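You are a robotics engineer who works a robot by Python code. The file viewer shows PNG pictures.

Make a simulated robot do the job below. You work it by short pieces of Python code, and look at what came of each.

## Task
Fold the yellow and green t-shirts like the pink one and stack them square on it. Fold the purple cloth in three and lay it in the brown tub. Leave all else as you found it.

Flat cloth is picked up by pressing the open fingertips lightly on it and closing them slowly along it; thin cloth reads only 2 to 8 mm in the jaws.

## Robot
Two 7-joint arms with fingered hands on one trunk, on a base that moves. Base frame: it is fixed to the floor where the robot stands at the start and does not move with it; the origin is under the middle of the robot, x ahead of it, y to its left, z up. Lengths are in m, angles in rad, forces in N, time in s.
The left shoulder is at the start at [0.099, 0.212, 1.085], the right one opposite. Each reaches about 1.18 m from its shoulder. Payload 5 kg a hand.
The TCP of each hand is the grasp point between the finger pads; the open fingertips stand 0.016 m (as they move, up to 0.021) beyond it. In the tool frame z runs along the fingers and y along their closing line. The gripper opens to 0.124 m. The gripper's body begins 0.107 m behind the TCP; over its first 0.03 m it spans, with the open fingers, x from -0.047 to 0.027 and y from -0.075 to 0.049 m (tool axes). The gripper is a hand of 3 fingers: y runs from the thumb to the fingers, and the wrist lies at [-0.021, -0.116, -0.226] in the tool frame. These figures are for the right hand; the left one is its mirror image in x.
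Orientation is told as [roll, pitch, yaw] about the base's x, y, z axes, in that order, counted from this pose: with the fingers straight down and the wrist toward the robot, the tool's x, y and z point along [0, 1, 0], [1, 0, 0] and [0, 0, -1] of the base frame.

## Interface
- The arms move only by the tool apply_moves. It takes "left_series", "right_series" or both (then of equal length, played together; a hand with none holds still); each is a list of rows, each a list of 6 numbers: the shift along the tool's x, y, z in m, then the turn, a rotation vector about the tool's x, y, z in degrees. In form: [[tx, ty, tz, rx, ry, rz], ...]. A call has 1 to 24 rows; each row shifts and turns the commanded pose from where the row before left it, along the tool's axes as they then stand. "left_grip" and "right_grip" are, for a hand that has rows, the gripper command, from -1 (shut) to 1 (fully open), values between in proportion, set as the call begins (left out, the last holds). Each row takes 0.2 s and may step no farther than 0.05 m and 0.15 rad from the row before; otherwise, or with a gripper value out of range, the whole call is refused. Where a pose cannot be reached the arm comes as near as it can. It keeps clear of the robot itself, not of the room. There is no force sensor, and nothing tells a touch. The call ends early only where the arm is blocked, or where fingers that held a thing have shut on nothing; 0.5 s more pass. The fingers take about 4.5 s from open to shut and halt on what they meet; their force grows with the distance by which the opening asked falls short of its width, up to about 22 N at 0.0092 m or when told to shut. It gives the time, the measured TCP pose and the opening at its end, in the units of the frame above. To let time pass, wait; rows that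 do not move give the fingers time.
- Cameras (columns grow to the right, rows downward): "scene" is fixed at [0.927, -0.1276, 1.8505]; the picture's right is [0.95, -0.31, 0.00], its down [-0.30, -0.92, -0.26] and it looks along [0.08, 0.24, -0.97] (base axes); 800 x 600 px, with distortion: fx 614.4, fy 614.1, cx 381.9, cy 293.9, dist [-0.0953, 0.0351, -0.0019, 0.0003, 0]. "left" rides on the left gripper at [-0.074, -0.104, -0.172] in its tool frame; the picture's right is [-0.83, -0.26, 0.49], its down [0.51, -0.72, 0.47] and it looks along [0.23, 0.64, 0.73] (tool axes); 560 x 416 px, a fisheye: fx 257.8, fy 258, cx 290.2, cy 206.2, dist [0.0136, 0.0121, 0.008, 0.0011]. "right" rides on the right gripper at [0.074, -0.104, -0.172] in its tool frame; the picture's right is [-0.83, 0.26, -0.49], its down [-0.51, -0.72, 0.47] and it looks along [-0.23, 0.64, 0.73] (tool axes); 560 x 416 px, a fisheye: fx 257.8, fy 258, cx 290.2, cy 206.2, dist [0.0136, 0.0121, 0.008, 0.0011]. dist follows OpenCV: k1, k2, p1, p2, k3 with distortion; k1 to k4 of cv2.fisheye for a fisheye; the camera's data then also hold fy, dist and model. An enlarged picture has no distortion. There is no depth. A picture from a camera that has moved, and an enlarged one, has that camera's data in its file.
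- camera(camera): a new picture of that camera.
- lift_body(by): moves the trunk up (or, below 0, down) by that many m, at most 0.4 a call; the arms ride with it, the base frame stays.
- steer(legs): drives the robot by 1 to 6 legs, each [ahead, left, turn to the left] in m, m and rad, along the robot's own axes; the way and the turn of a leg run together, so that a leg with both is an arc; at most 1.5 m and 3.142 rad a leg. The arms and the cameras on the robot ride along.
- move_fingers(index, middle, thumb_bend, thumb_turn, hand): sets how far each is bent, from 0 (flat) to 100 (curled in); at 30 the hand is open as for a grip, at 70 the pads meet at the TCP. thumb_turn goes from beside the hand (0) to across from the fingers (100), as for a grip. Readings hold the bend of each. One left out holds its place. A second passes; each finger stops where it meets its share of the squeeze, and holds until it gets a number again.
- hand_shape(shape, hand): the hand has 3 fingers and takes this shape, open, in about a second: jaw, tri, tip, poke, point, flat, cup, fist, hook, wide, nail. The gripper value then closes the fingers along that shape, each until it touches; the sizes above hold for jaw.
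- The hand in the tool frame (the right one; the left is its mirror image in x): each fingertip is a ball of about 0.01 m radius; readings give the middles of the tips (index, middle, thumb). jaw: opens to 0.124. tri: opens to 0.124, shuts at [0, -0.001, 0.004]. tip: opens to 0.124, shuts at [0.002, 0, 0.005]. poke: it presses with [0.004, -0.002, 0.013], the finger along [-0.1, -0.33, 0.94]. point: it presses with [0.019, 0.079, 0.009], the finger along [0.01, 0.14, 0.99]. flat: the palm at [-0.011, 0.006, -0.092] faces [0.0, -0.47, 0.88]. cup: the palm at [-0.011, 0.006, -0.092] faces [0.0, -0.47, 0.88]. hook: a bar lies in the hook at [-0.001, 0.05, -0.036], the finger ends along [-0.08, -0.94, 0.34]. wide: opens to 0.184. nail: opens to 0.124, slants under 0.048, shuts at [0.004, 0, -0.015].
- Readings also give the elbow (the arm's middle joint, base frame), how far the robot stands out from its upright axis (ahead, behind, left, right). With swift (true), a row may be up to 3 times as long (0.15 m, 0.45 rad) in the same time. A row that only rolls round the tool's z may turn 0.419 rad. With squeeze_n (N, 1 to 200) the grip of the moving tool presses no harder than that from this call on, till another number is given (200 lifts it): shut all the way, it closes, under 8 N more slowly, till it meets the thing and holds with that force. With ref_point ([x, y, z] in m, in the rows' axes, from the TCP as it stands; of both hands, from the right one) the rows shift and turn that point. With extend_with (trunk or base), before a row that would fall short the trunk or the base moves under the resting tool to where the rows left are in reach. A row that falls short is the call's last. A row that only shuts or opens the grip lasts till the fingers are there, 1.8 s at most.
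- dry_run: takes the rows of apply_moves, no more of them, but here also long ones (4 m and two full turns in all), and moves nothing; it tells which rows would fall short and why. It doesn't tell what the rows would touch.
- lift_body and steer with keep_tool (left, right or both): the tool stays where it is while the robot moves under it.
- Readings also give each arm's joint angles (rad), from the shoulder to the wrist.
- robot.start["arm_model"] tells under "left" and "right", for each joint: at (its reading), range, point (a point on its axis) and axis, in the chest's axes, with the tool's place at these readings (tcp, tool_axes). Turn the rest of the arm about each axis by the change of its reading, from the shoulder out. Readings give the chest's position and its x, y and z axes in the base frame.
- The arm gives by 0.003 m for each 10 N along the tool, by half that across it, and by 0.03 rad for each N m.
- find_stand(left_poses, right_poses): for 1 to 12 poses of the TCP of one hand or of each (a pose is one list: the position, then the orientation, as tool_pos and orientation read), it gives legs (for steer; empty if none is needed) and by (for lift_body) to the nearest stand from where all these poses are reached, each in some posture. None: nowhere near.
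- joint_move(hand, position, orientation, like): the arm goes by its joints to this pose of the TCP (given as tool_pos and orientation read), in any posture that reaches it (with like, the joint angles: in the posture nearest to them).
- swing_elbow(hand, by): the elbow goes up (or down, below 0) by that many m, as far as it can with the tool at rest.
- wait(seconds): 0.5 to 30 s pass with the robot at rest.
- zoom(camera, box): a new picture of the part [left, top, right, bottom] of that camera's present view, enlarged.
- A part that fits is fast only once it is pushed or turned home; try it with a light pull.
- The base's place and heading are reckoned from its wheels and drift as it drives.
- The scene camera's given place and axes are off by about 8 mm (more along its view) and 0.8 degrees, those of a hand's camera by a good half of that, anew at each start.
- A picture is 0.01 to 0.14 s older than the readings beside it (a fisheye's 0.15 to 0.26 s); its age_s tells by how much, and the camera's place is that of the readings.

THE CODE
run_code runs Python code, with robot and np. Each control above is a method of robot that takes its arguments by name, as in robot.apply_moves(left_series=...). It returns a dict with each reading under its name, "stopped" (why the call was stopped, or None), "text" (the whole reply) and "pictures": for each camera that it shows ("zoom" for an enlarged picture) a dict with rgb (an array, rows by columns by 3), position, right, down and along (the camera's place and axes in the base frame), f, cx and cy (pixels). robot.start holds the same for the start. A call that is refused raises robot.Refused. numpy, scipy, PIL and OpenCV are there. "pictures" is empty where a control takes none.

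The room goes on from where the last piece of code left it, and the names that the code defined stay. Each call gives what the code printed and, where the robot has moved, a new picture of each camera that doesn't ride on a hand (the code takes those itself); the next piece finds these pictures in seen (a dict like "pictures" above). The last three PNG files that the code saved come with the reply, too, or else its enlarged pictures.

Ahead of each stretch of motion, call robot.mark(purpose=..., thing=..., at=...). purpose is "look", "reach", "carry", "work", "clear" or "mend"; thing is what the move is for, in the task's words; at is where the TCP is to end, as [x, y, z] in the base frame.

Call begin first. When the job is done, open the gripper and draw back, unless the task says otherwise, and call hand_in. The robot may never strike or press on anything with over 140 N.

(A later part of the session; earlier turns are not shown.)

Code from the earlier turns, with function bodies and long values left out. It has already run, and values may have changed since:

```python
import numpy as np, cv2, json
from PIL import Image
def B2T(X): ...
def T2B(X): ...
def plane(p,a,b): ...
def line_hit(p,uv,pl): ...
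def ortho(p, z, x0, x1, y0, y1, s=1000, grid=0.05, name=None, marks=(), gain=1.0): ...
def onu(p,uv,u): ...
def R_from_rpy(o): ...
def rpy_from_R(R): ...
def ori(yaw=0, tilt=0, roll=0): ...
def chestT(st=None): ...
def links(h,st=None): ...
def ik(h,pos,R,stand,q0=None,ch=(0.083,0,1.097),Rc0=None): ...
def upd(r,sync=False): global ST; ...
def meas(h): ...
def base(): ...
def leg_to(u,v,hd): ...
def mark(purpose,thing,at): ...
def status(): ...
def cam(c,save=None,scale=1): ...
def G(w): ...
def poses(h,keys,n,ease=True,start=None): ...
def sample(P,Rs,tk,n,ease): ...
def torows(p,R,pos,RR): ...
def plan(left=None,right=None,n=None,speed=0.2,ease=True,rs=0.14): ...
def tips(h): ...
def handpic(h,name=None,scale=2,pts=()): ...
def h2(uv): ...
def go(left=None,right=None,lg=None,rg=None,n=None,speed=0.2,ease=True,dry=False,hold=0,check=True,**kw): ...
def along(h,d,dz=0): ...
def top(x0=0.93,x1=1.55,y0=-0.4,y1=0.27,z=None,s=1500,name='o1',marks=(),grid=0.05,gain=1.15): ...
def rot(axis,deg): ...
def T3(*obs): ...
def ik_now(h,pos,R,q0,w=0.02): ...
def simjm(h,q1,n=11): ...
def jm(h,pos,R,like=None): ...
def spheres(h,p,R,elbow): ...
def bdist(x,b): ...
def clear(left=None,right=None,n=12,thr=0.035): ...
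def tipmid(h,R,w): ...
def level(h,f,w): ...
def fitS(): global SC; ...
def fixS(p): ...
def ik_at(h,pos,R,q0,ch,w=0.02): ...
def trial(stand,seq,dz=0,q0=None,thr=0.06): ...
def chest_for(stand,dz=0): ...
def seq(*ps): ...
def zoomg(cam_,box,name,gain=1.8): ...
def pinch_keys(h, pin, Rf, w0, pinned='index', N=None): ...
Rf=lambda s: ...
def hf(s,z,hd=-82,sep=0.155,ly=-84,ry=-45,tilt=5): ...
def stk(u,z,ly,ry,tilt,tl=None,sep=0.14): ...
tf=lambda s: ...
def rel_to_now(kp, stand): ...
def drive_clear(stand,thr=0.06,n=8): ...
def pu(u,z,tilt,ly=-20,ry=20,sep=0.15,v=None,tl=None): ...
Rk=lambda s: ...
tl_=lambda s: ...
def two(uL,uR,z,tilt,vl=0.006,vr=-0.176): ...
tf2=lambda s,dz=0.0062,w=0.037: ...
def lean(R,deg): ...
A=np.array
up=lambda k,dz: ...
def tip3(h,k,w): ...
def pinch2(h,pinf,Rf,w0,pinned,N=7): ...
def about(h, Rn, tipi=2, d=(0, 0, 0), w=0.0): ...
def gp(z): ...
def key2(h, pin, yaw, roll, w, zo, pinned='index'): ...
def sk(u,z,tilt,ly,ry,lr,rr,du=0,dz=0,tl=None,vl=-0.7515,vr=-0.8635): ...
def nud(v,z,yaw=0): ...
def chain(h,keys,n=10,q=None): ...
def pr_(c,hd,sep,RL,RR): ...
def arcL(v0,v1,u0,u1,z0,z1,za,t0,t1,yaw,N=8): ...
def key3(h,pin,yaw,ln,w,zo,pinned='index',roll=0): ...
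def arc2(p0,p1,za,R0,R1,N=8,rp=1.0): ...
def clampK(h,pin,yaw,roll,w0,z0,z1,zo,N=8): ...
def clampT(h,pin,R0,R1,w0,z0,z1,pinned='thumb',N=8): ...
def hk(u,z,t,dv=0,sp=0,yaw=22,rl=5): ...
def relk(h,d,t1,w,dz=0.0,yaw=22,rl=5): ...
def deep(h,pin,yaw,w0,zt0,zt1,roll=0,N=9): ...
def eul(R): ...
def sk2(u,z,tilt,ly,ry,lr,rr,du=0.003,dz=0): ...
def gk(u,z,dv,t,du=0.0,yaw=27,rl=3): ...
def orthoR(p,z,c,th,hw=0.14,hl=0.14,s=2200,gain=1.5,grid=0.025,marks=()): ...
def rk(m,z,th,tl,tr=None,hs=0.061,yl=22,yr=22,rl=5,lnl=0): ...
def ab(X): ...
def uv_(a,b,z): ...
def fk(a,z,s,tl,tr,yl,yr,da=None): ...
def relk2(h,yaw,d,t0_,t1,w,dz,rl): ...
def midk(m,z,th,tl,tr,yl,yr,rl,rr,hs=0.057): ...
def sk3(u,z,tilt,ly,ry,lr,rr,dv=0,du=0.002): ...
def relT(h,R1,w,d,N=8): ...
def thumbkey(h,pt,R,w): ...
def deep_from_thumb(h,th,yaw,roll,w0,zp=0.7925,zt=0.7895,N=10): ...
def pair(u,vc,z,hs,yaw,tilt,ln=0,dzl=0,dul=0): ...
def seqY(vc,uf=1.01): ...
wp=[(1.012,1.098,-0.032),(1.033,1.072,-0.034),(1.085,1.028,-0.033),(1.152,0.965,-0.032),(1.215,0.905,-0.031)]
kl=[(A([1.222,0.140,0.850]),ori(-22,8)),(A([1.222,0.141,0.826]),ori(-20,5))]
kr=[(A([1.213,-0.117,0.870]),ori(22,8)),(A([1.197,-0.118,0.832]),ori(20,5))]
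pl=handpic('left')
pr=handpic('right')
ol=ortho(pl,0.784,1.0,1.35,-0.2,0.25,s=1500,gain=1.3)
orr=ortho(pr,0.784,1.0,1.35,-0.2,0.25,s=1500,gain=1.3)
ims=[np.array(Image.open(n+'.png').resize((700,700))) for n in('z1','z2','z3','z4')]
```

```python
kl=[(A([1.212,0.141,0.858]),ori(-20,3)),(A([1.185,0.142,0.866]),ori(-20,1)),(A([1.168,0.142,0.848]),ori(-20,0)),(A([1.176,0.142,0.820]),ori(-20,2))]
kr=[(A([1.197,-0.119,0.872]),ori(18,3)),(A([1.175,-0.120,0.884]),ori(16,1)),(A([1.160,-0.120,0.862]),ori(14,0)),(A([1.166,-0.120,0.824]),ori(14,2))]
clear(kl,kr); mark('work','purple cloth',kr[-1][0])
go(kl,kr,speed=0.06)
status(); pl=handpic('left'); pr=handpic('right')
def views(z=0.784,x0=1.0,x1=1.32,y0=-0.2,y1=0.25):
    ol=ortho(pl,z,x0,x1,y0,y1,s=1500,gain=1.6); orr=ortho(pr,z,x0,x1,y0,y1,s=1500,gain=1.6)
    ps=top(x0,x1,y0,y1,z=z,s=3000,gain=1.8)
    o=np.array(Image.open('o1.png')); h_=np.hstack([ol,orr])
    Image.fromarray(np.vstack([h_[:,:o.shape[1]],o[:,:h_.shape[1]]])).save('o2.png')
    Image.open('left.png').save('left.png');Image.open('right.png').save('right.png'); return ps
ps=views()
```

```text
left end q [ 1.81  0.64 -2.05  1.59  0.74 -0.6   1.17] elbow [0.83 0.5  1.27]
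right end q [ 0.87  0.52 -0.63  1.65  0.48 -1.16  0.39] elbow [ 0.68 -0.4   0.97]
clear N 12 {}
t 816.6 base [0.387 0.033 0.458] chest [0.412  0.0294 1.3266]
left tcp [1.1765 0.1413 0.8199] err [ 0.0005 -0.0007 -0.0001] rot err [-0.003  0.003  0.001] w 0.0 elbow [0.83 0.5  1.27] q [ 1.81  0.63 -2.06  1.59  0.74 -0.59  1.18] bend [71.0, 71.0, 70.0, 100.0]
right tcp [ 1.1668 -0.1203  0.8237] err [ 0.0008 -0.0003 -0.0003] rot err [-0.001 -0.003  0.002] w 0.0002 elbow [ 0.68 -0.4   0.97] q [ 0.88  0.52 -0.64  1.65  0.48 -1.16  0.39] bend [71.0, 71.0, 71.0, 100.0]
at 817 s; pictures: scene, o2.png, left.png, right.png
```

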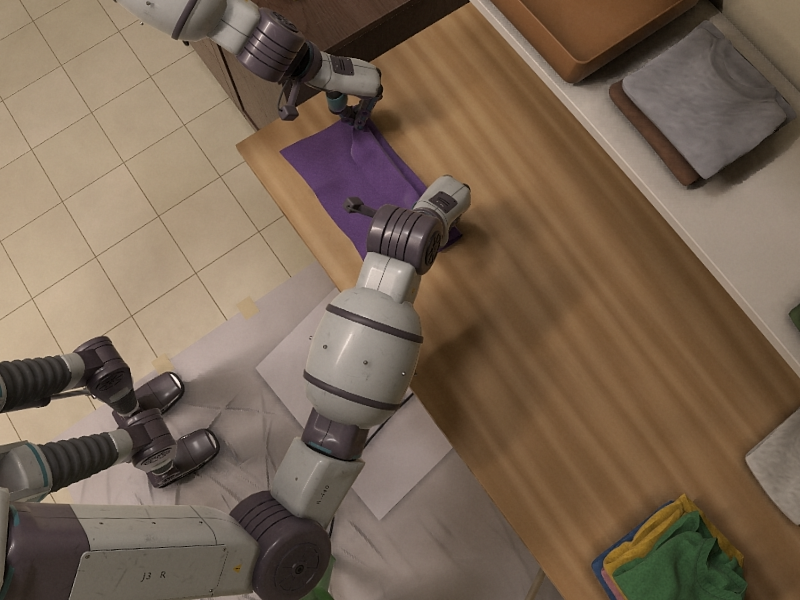

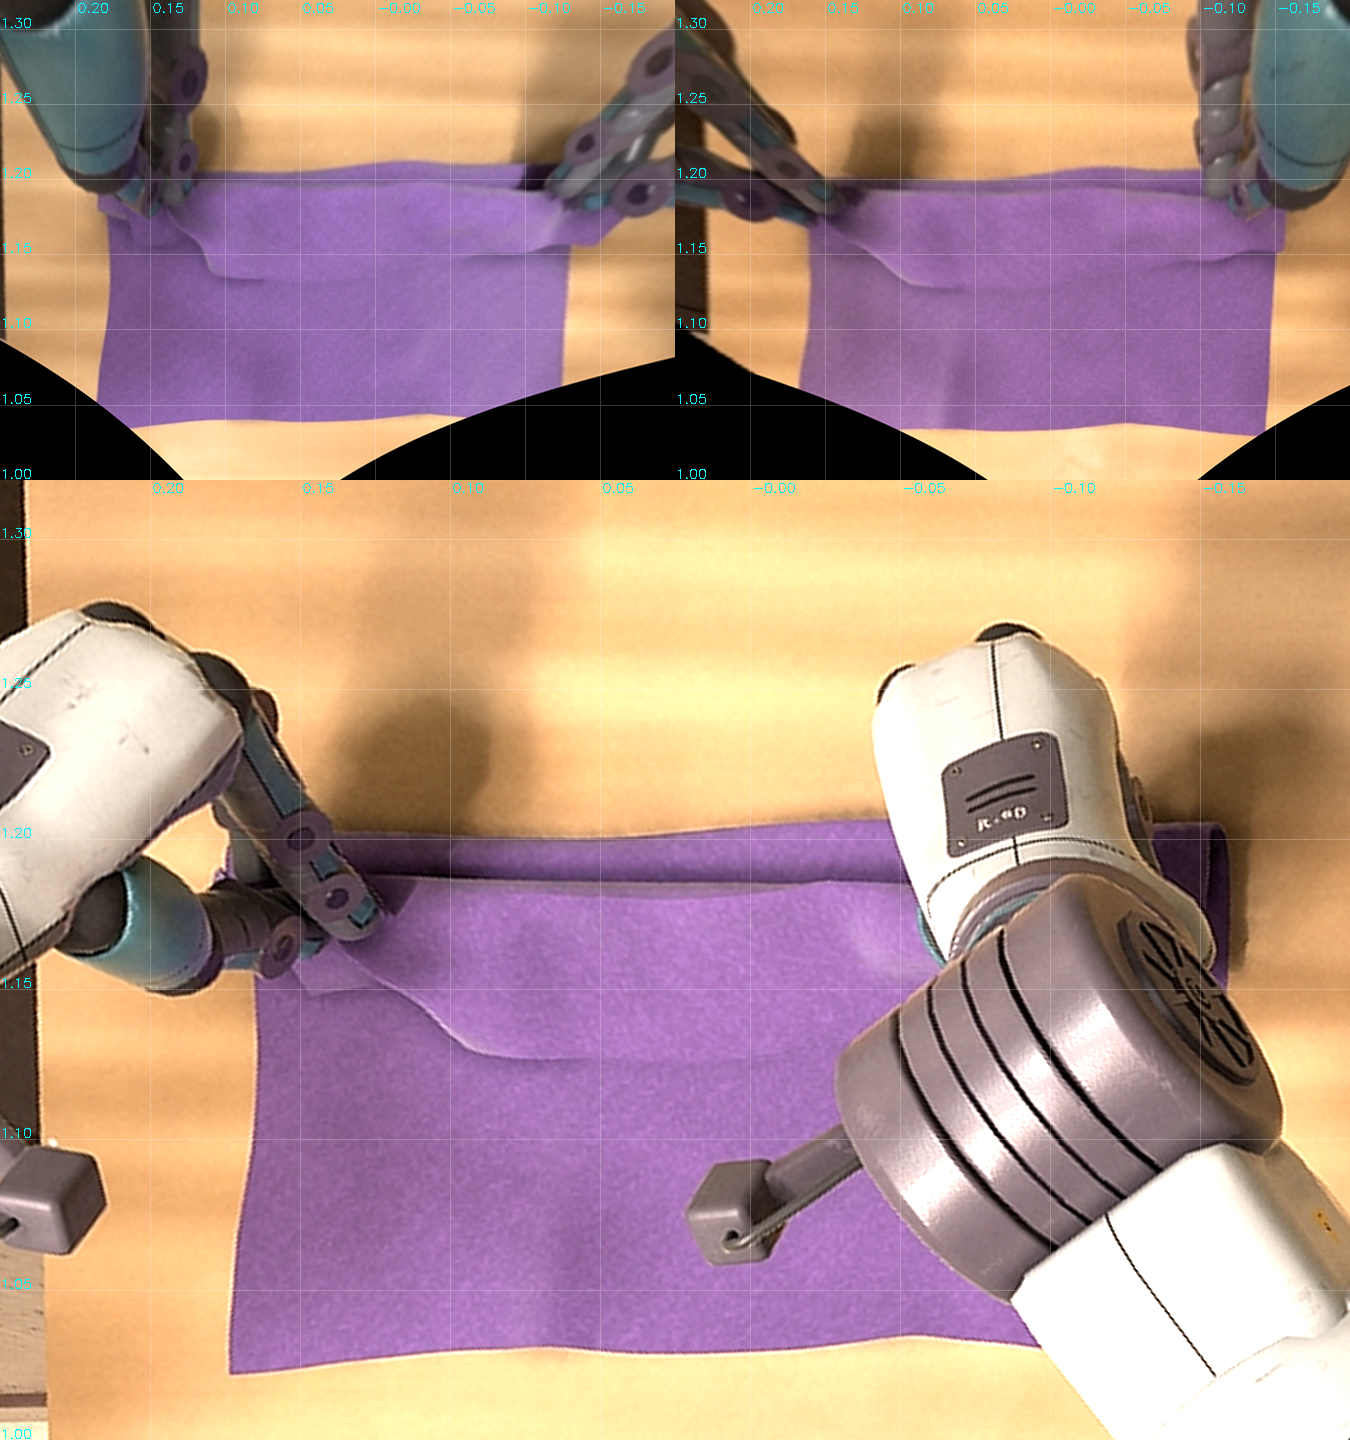

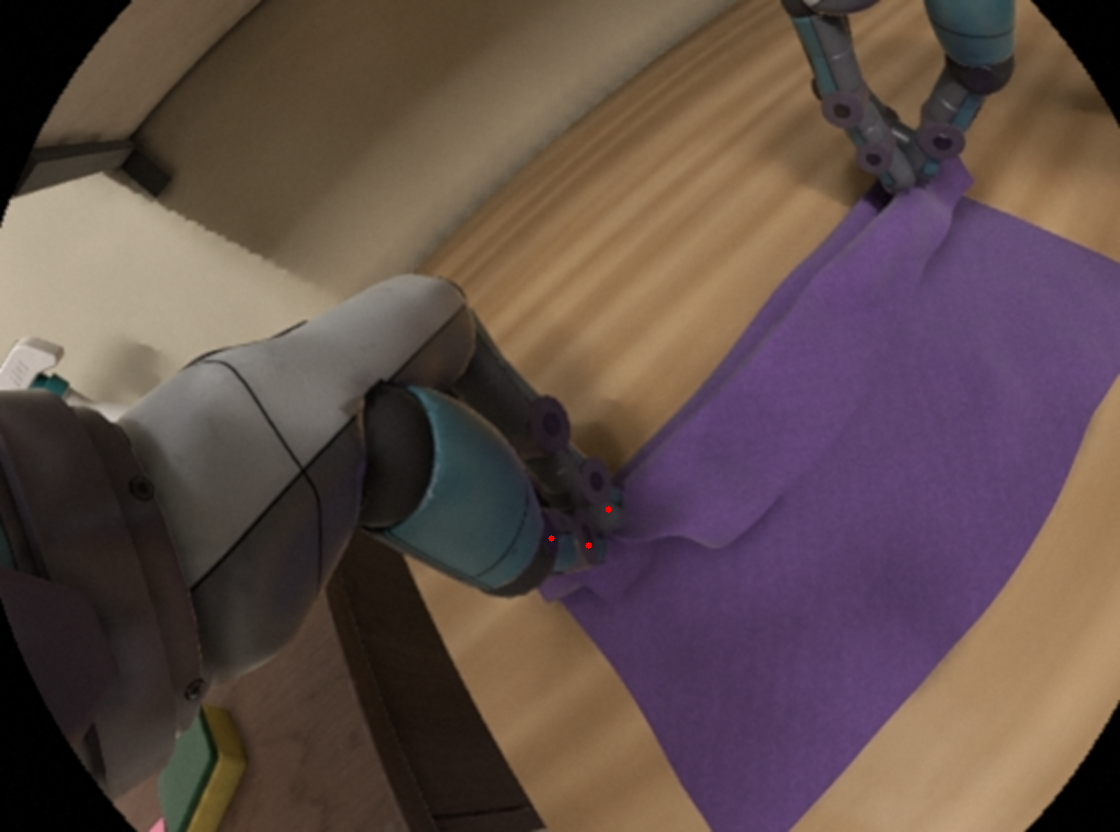

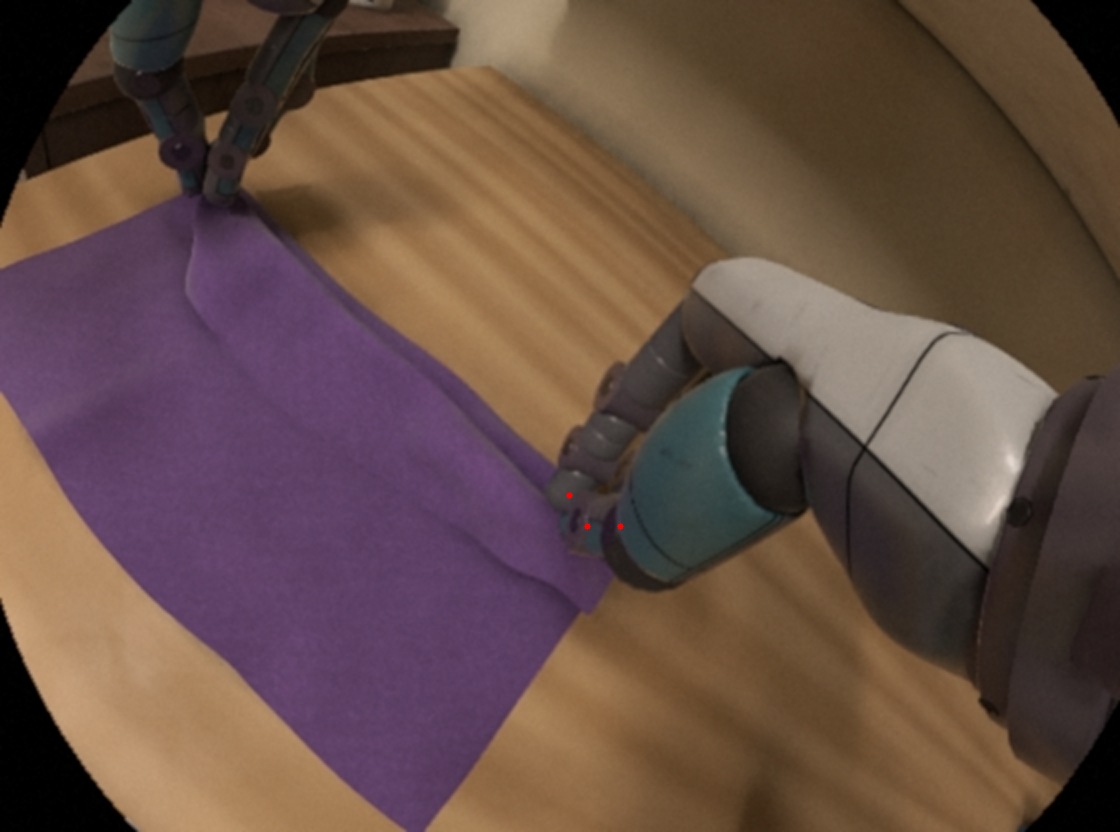

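```python
kl=[(A([1.215,0.142,0.820]),ori(-22,3)),(A([1.262,0.142,0.814]),ori(-24,3))]
kr=[(A([1.212,-0.120,0.822]),ori(16,3)),(A([1.272,-0.120,0.815]),ori(18,3))]
clear(kl,kr); mark('mend','purple cloth',kr[-1][0])
go(kl,kr,speed=0.06)
status(); pl=handpic('left'); pr=handpic('right'); ps=views()
```

```text
left end q [ 1.85  0.49 -2.16  1.29  1.07 -0.37  0.88] elbow [0.86 0.44 1.28]
right end q [ 1.05  0.41 -0.67  1.29  0.6  -1.01  0.16] elbow [ 0.75 -0.35  1.  ]
clear N 12 {}
t 819.6 base [0.387 0.033 0.458] chest [0.4126 0.0294 1.3253]
left tcp [1.262  0.1413 0.813 ] err [ 0.     -0.0007 -0.001 ] rot err [-0.003 -0.005  0.003] w 0.0 elbow [0.86 0.44 1.27] q [ 1.84  0.49 -2.15  1.29  1.06 -0.37  0.89] bend [71.0, 71.0, 70.0, 100.0]
right tcp [ 1.2731 -0.1208  0.8148] err [ 0.0011 -0.0008 -0.0002] rot err [-0.003 -0.003 -0.004] w 0.0002 elbow [ 0.75 -0.35  1.  ] q [ 1.05  0.41 -0.66  1.29  0.59 -1.01  0.17] bend [71.0, 71.0, 71.0, 100.0]
at 820 s; pictures: scene, o2.png, left.png, right.png
```

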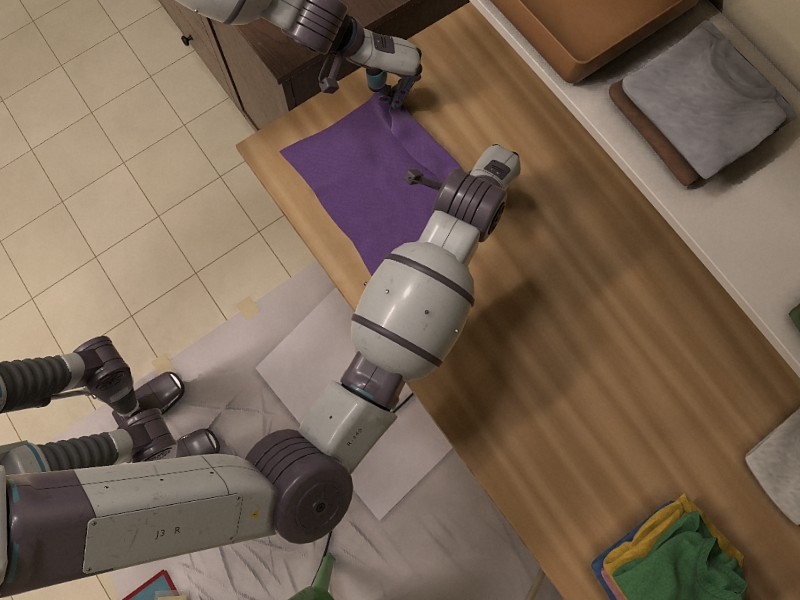

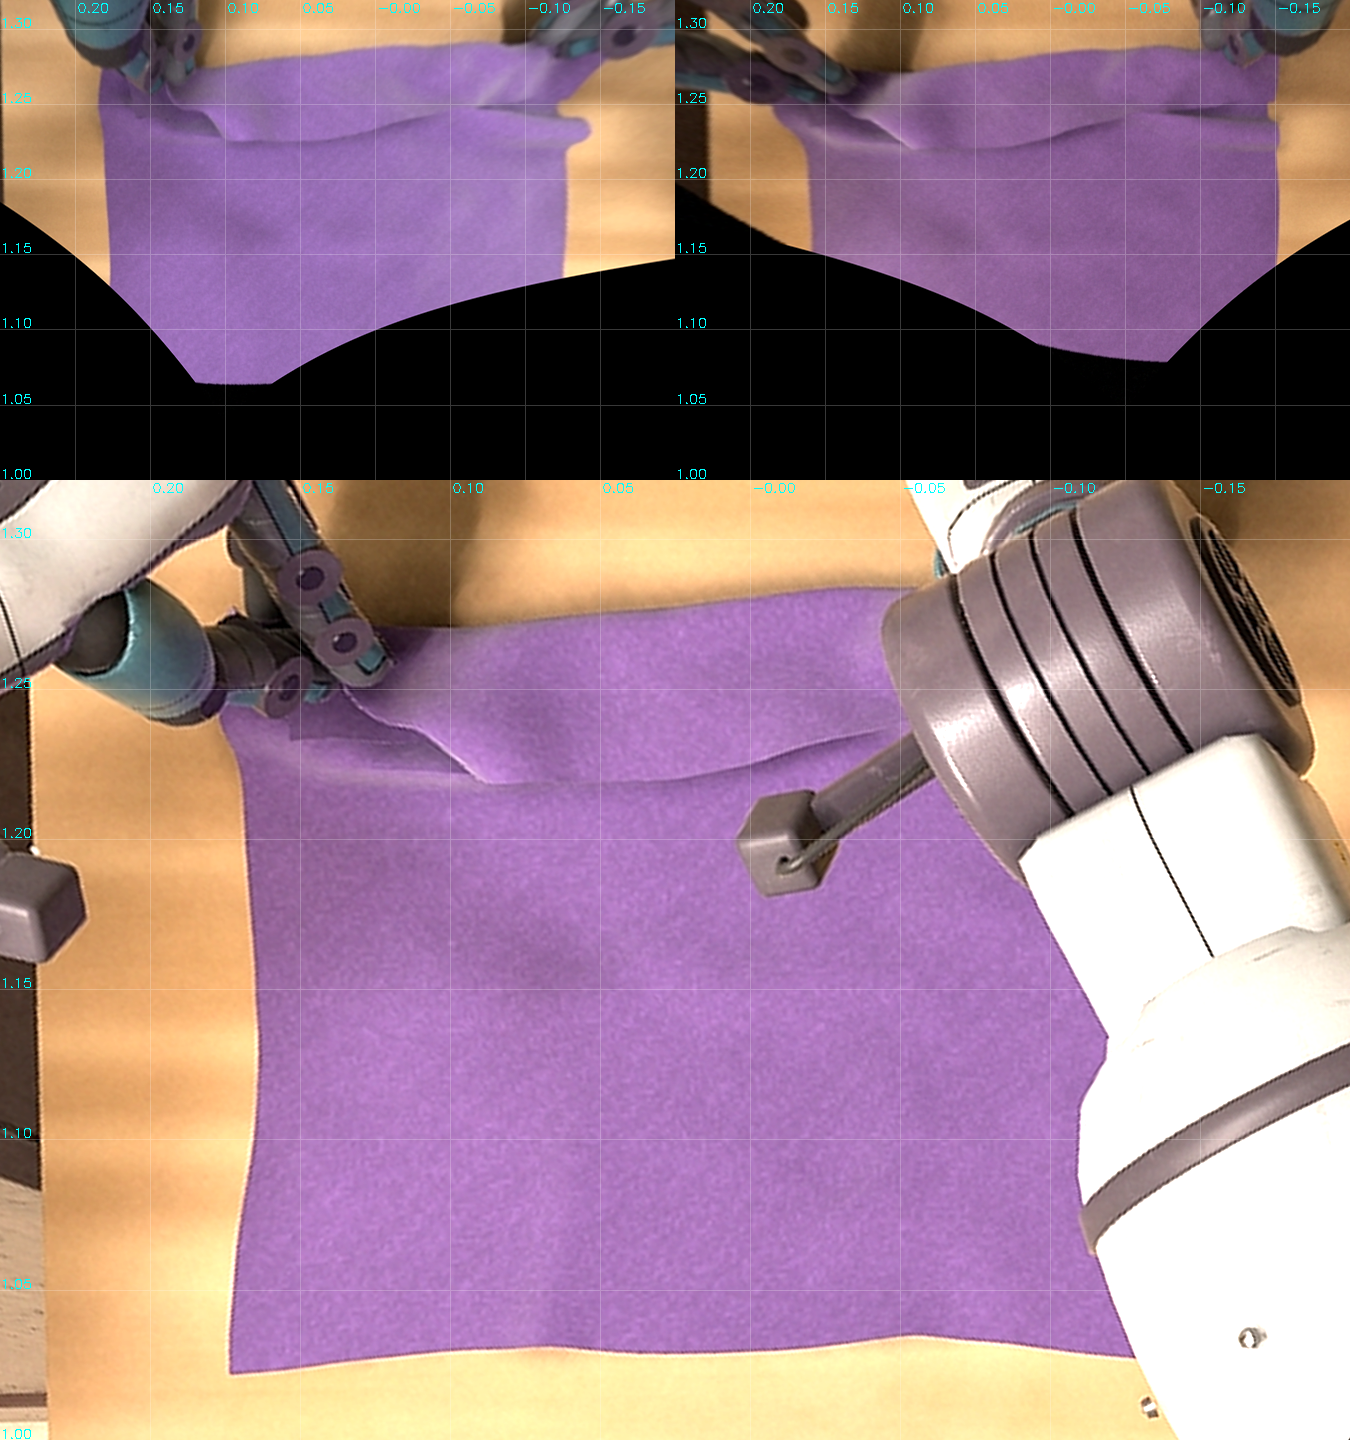

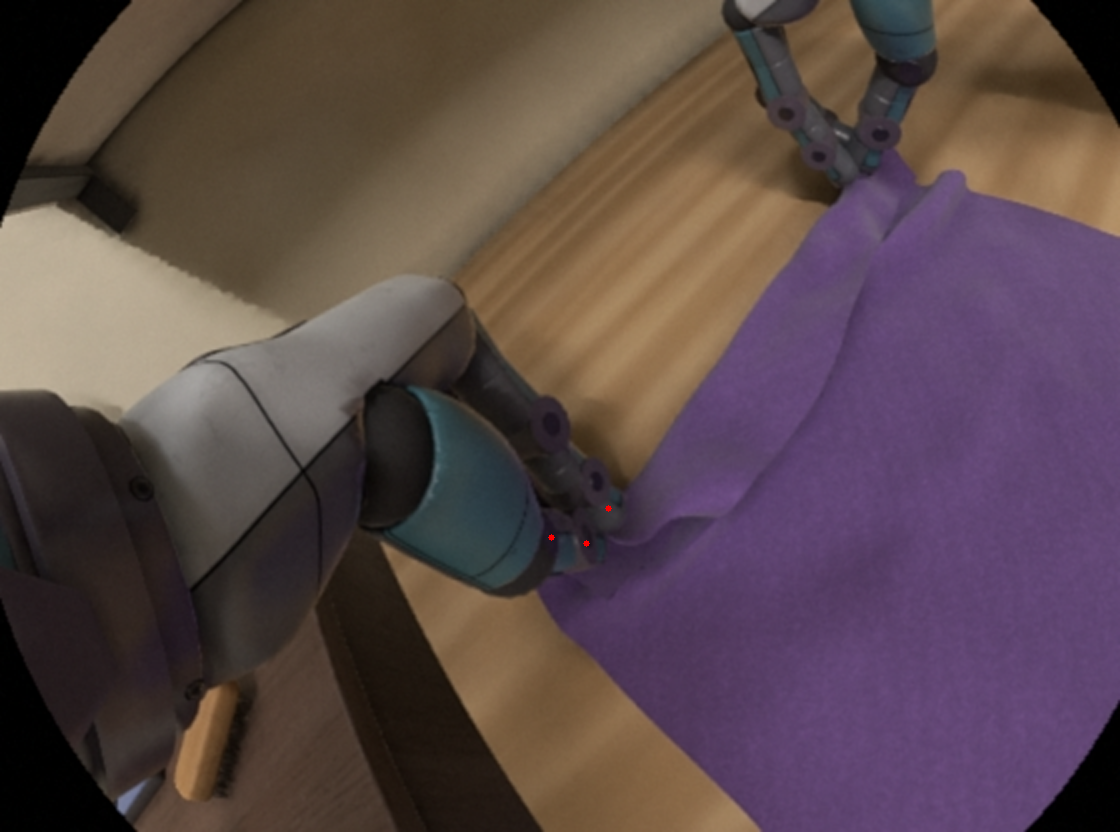

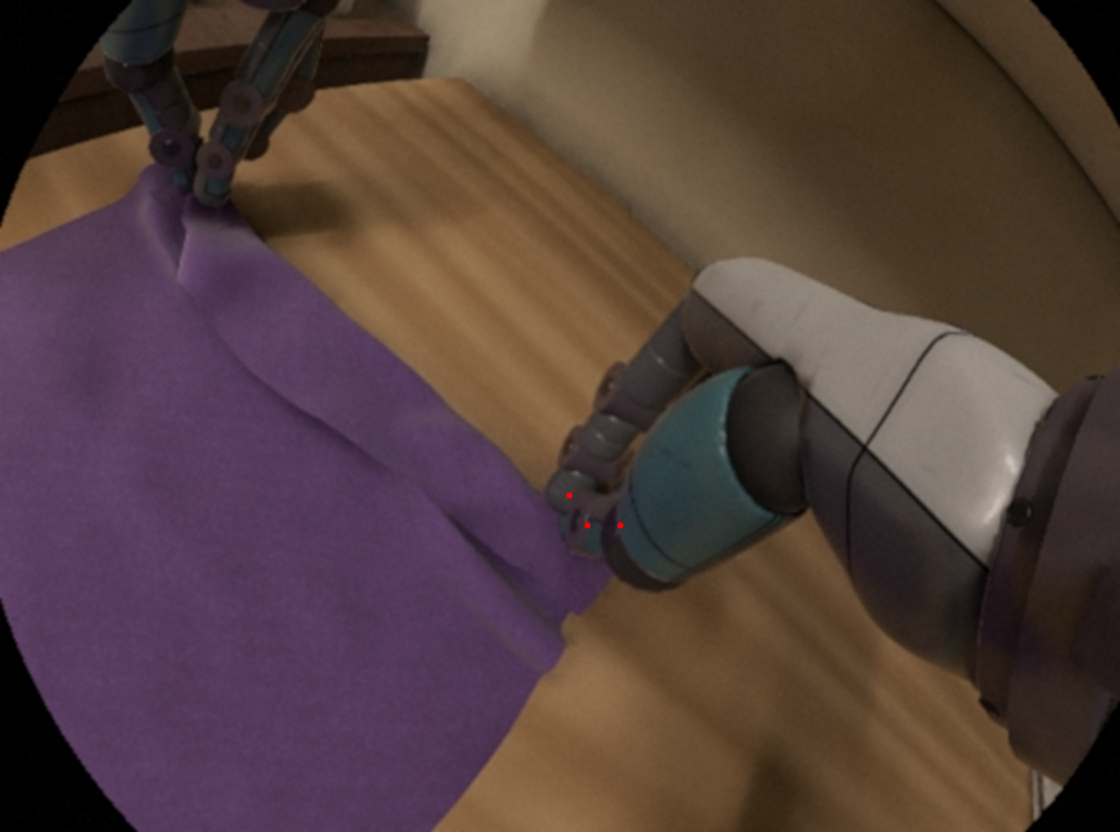

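```python
kl=[(A([1.288,0.1425,0.812]),ori(-24,4))]
kr=[(A([1.303,-0.1205,0.812]),ori(18,4))]
clear(kl,kr); mark('mend','purple cloth',kr[-1][0])
go(kl,kr,speed=0.04)
status(); pl=handpic('left'); pr=handpic('right'); ps=views(x0=1.02,x1=1.34)
```

```text
left end q [ 1.84  0.45 -2.18  1.2   1.18 -0.32  0.78] elbow [0.87 0.42 1.27]
right end q [ 1.1   0.37 -0.66  1.17  0.62 -0.96  0.11] elbow [ 0.77 -0.33  1.01]
clear N 12 {}
t 820.9 base [0.387 0.033 0.458] chest [0.4125 0.0293 1.3261]
left tcp [1.2884 0.1417 0.8114] err [ 0.0004 -0.0008 -0.0006] rot err [ 0.003 -0.004  0.001] w 0.0 elbow [0.87 0.43 1.26] q [ 1.81  0.46 -2.11  1.2   1.15 -0.36  0.76] bend [71.0, 71.0, 70.0, 100.0]
right tcp [ 1.3039 -0.1208  0.8109] err [ 0.0009 -0.0003 -0.0011] rot err [ 0.002  0.    -0.004] w 0.0002 elbow [ 0.77 -0.33  1.01] q [ 1.1   0.37 -0.66  1.17  0.62 -0.96  0.11] bend [71.0, 71.0, 71.0, 100.0]
at 821 s; pictures: scene, o2.png, left.png, right.png
```

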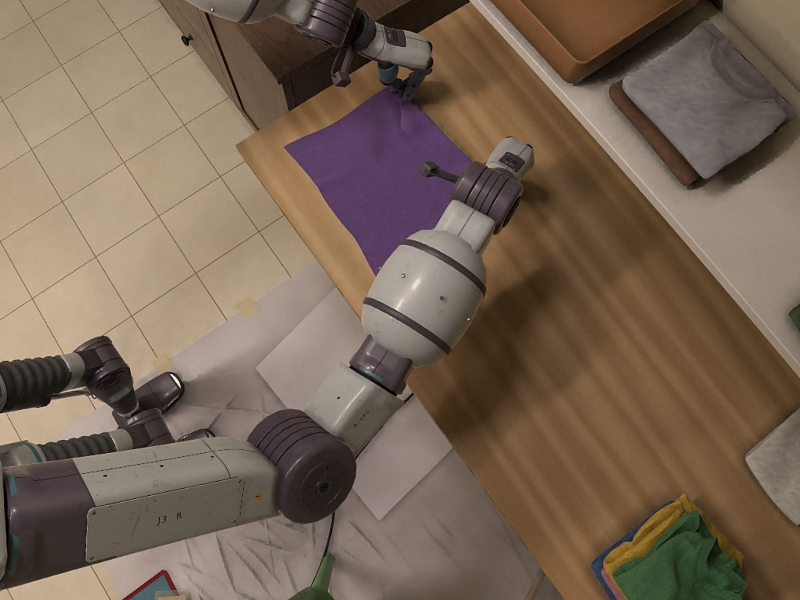

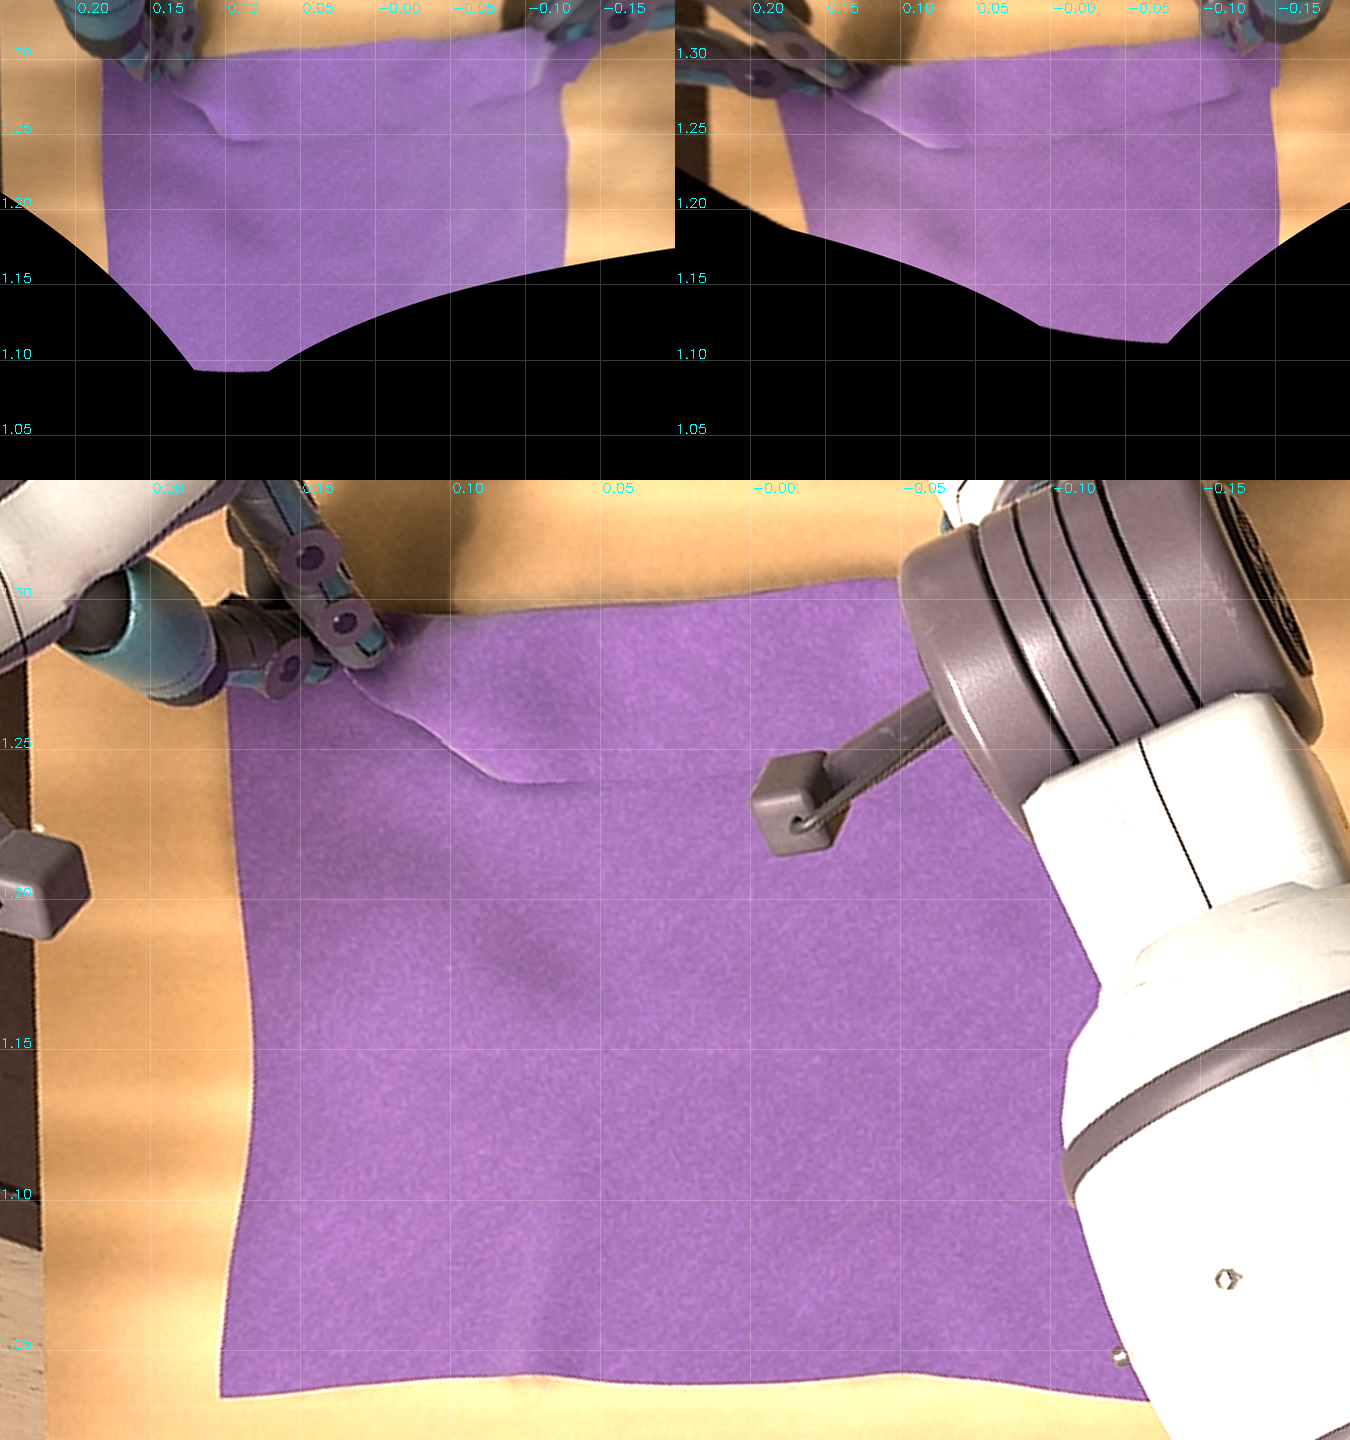

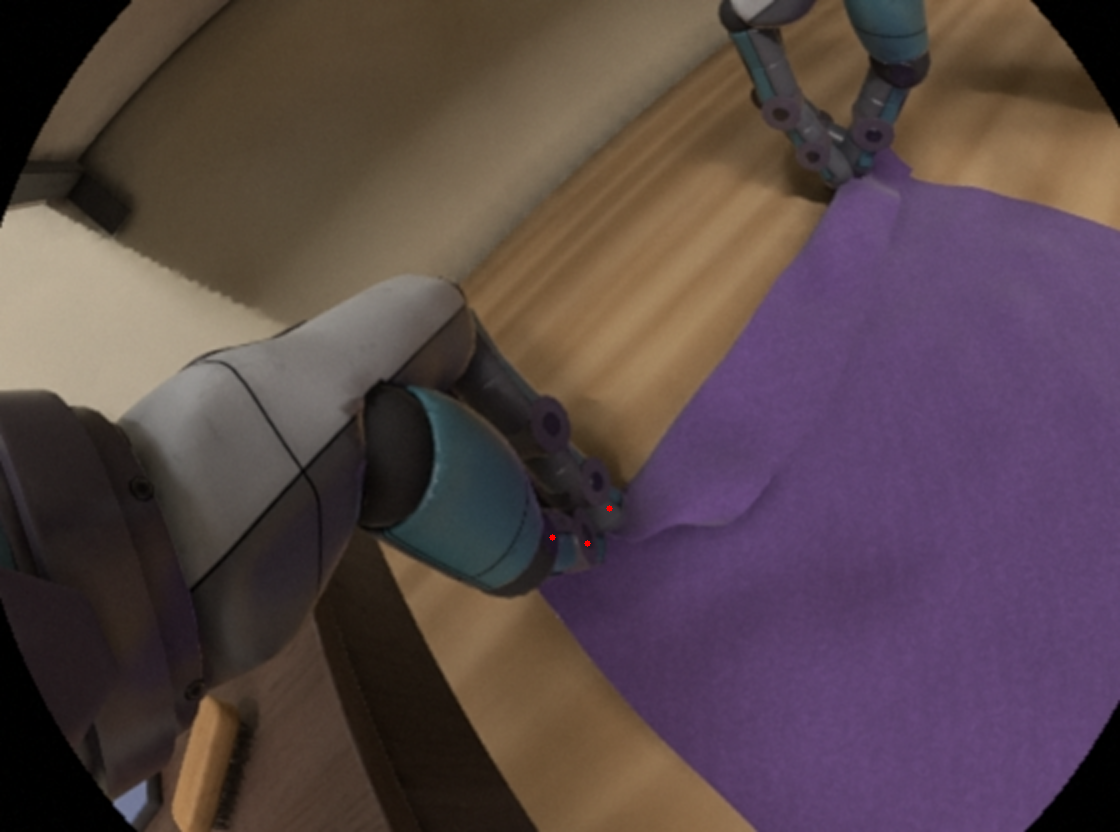

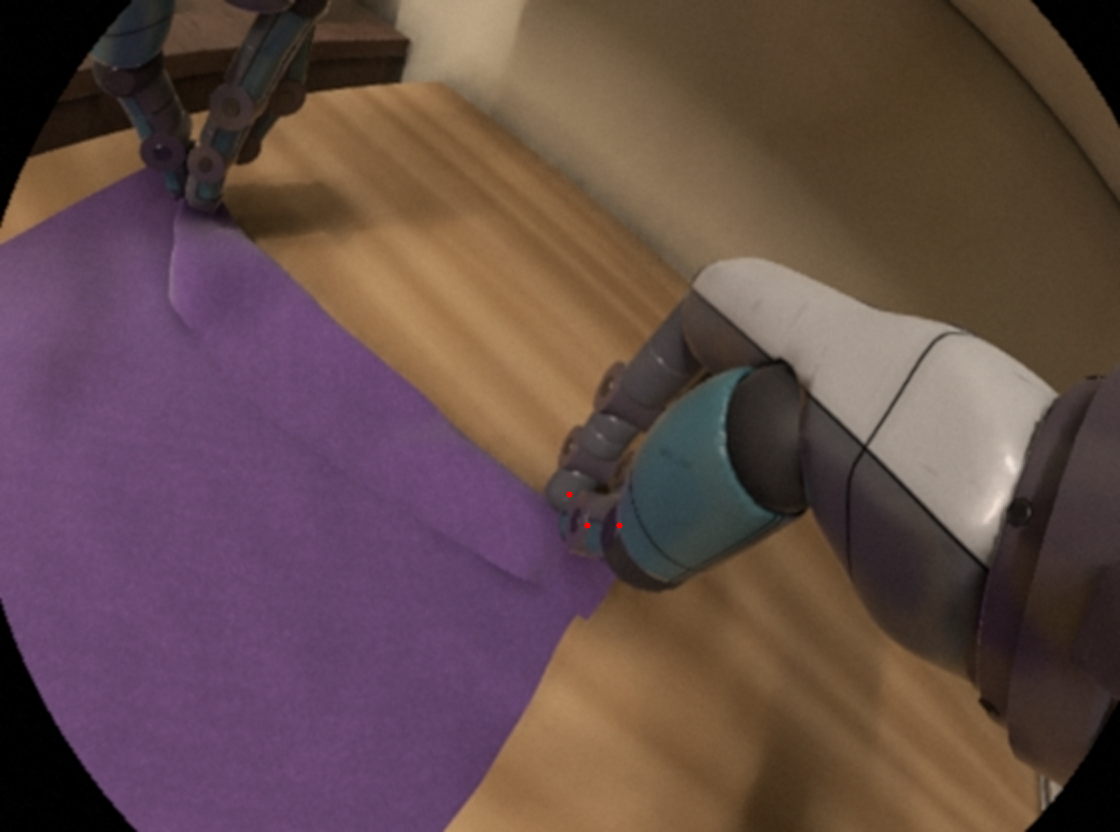

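```python
kl=[(A([1.248,0.1425,0.813]),ori(-24,0))]
kr=[(A([1.245,-0.1210,0.813]),ori(16,0))]
clear(kl,kr); mark('work','purple cloth',kr[-1][0])
go(kl,kr,speed=0.05)
status(); pl=handpic('left'); pr=handpic('right'); ps=views(x0=1.02,x1=1.34)
```

```text
left end q [ 1.84  0.5  -2.13  1.31  1.15 -0.43  0.79] elbow [0.86 0.45 1.28]
right end q [ 1.02  0.43 -0.66  1.36  0.57 -1.1   0.23] elbow [ 0.74 -0.36  1.  ]
clear N 12 {}
t 822.8 base [0.387 0.033 0.458] chest [0.4119 0.029  1.3267]
left tcp [1.2487 0.1416 0.812 ] err [ 0.0007 -0.0009 -0.001 ] rot err [0.001 0.002 0.001] w 0.0 elbow [0.86 0.45 1.27] q [ 1.83  0.5  -2.12  1.3   1.16 -0.44  0.78] bend [71.0, 71.0, 70.0, 100.0]
right tcp [ 1.2455 -0.122   0.8117] err [ 0.0005 -0.001  -0.0013] rot err [ 0.001  0.002 -0.002] w 0.0002 elbow [ 0.74 -0.36  1.  ] q [ 1.02  0.43 -0.67  1.35  0.58 -1.09  0.24] bend [71.0, 71.0, 71.0, 100.0]
at 823 s; pictures: scene, o2.png, left.png, right.png
```

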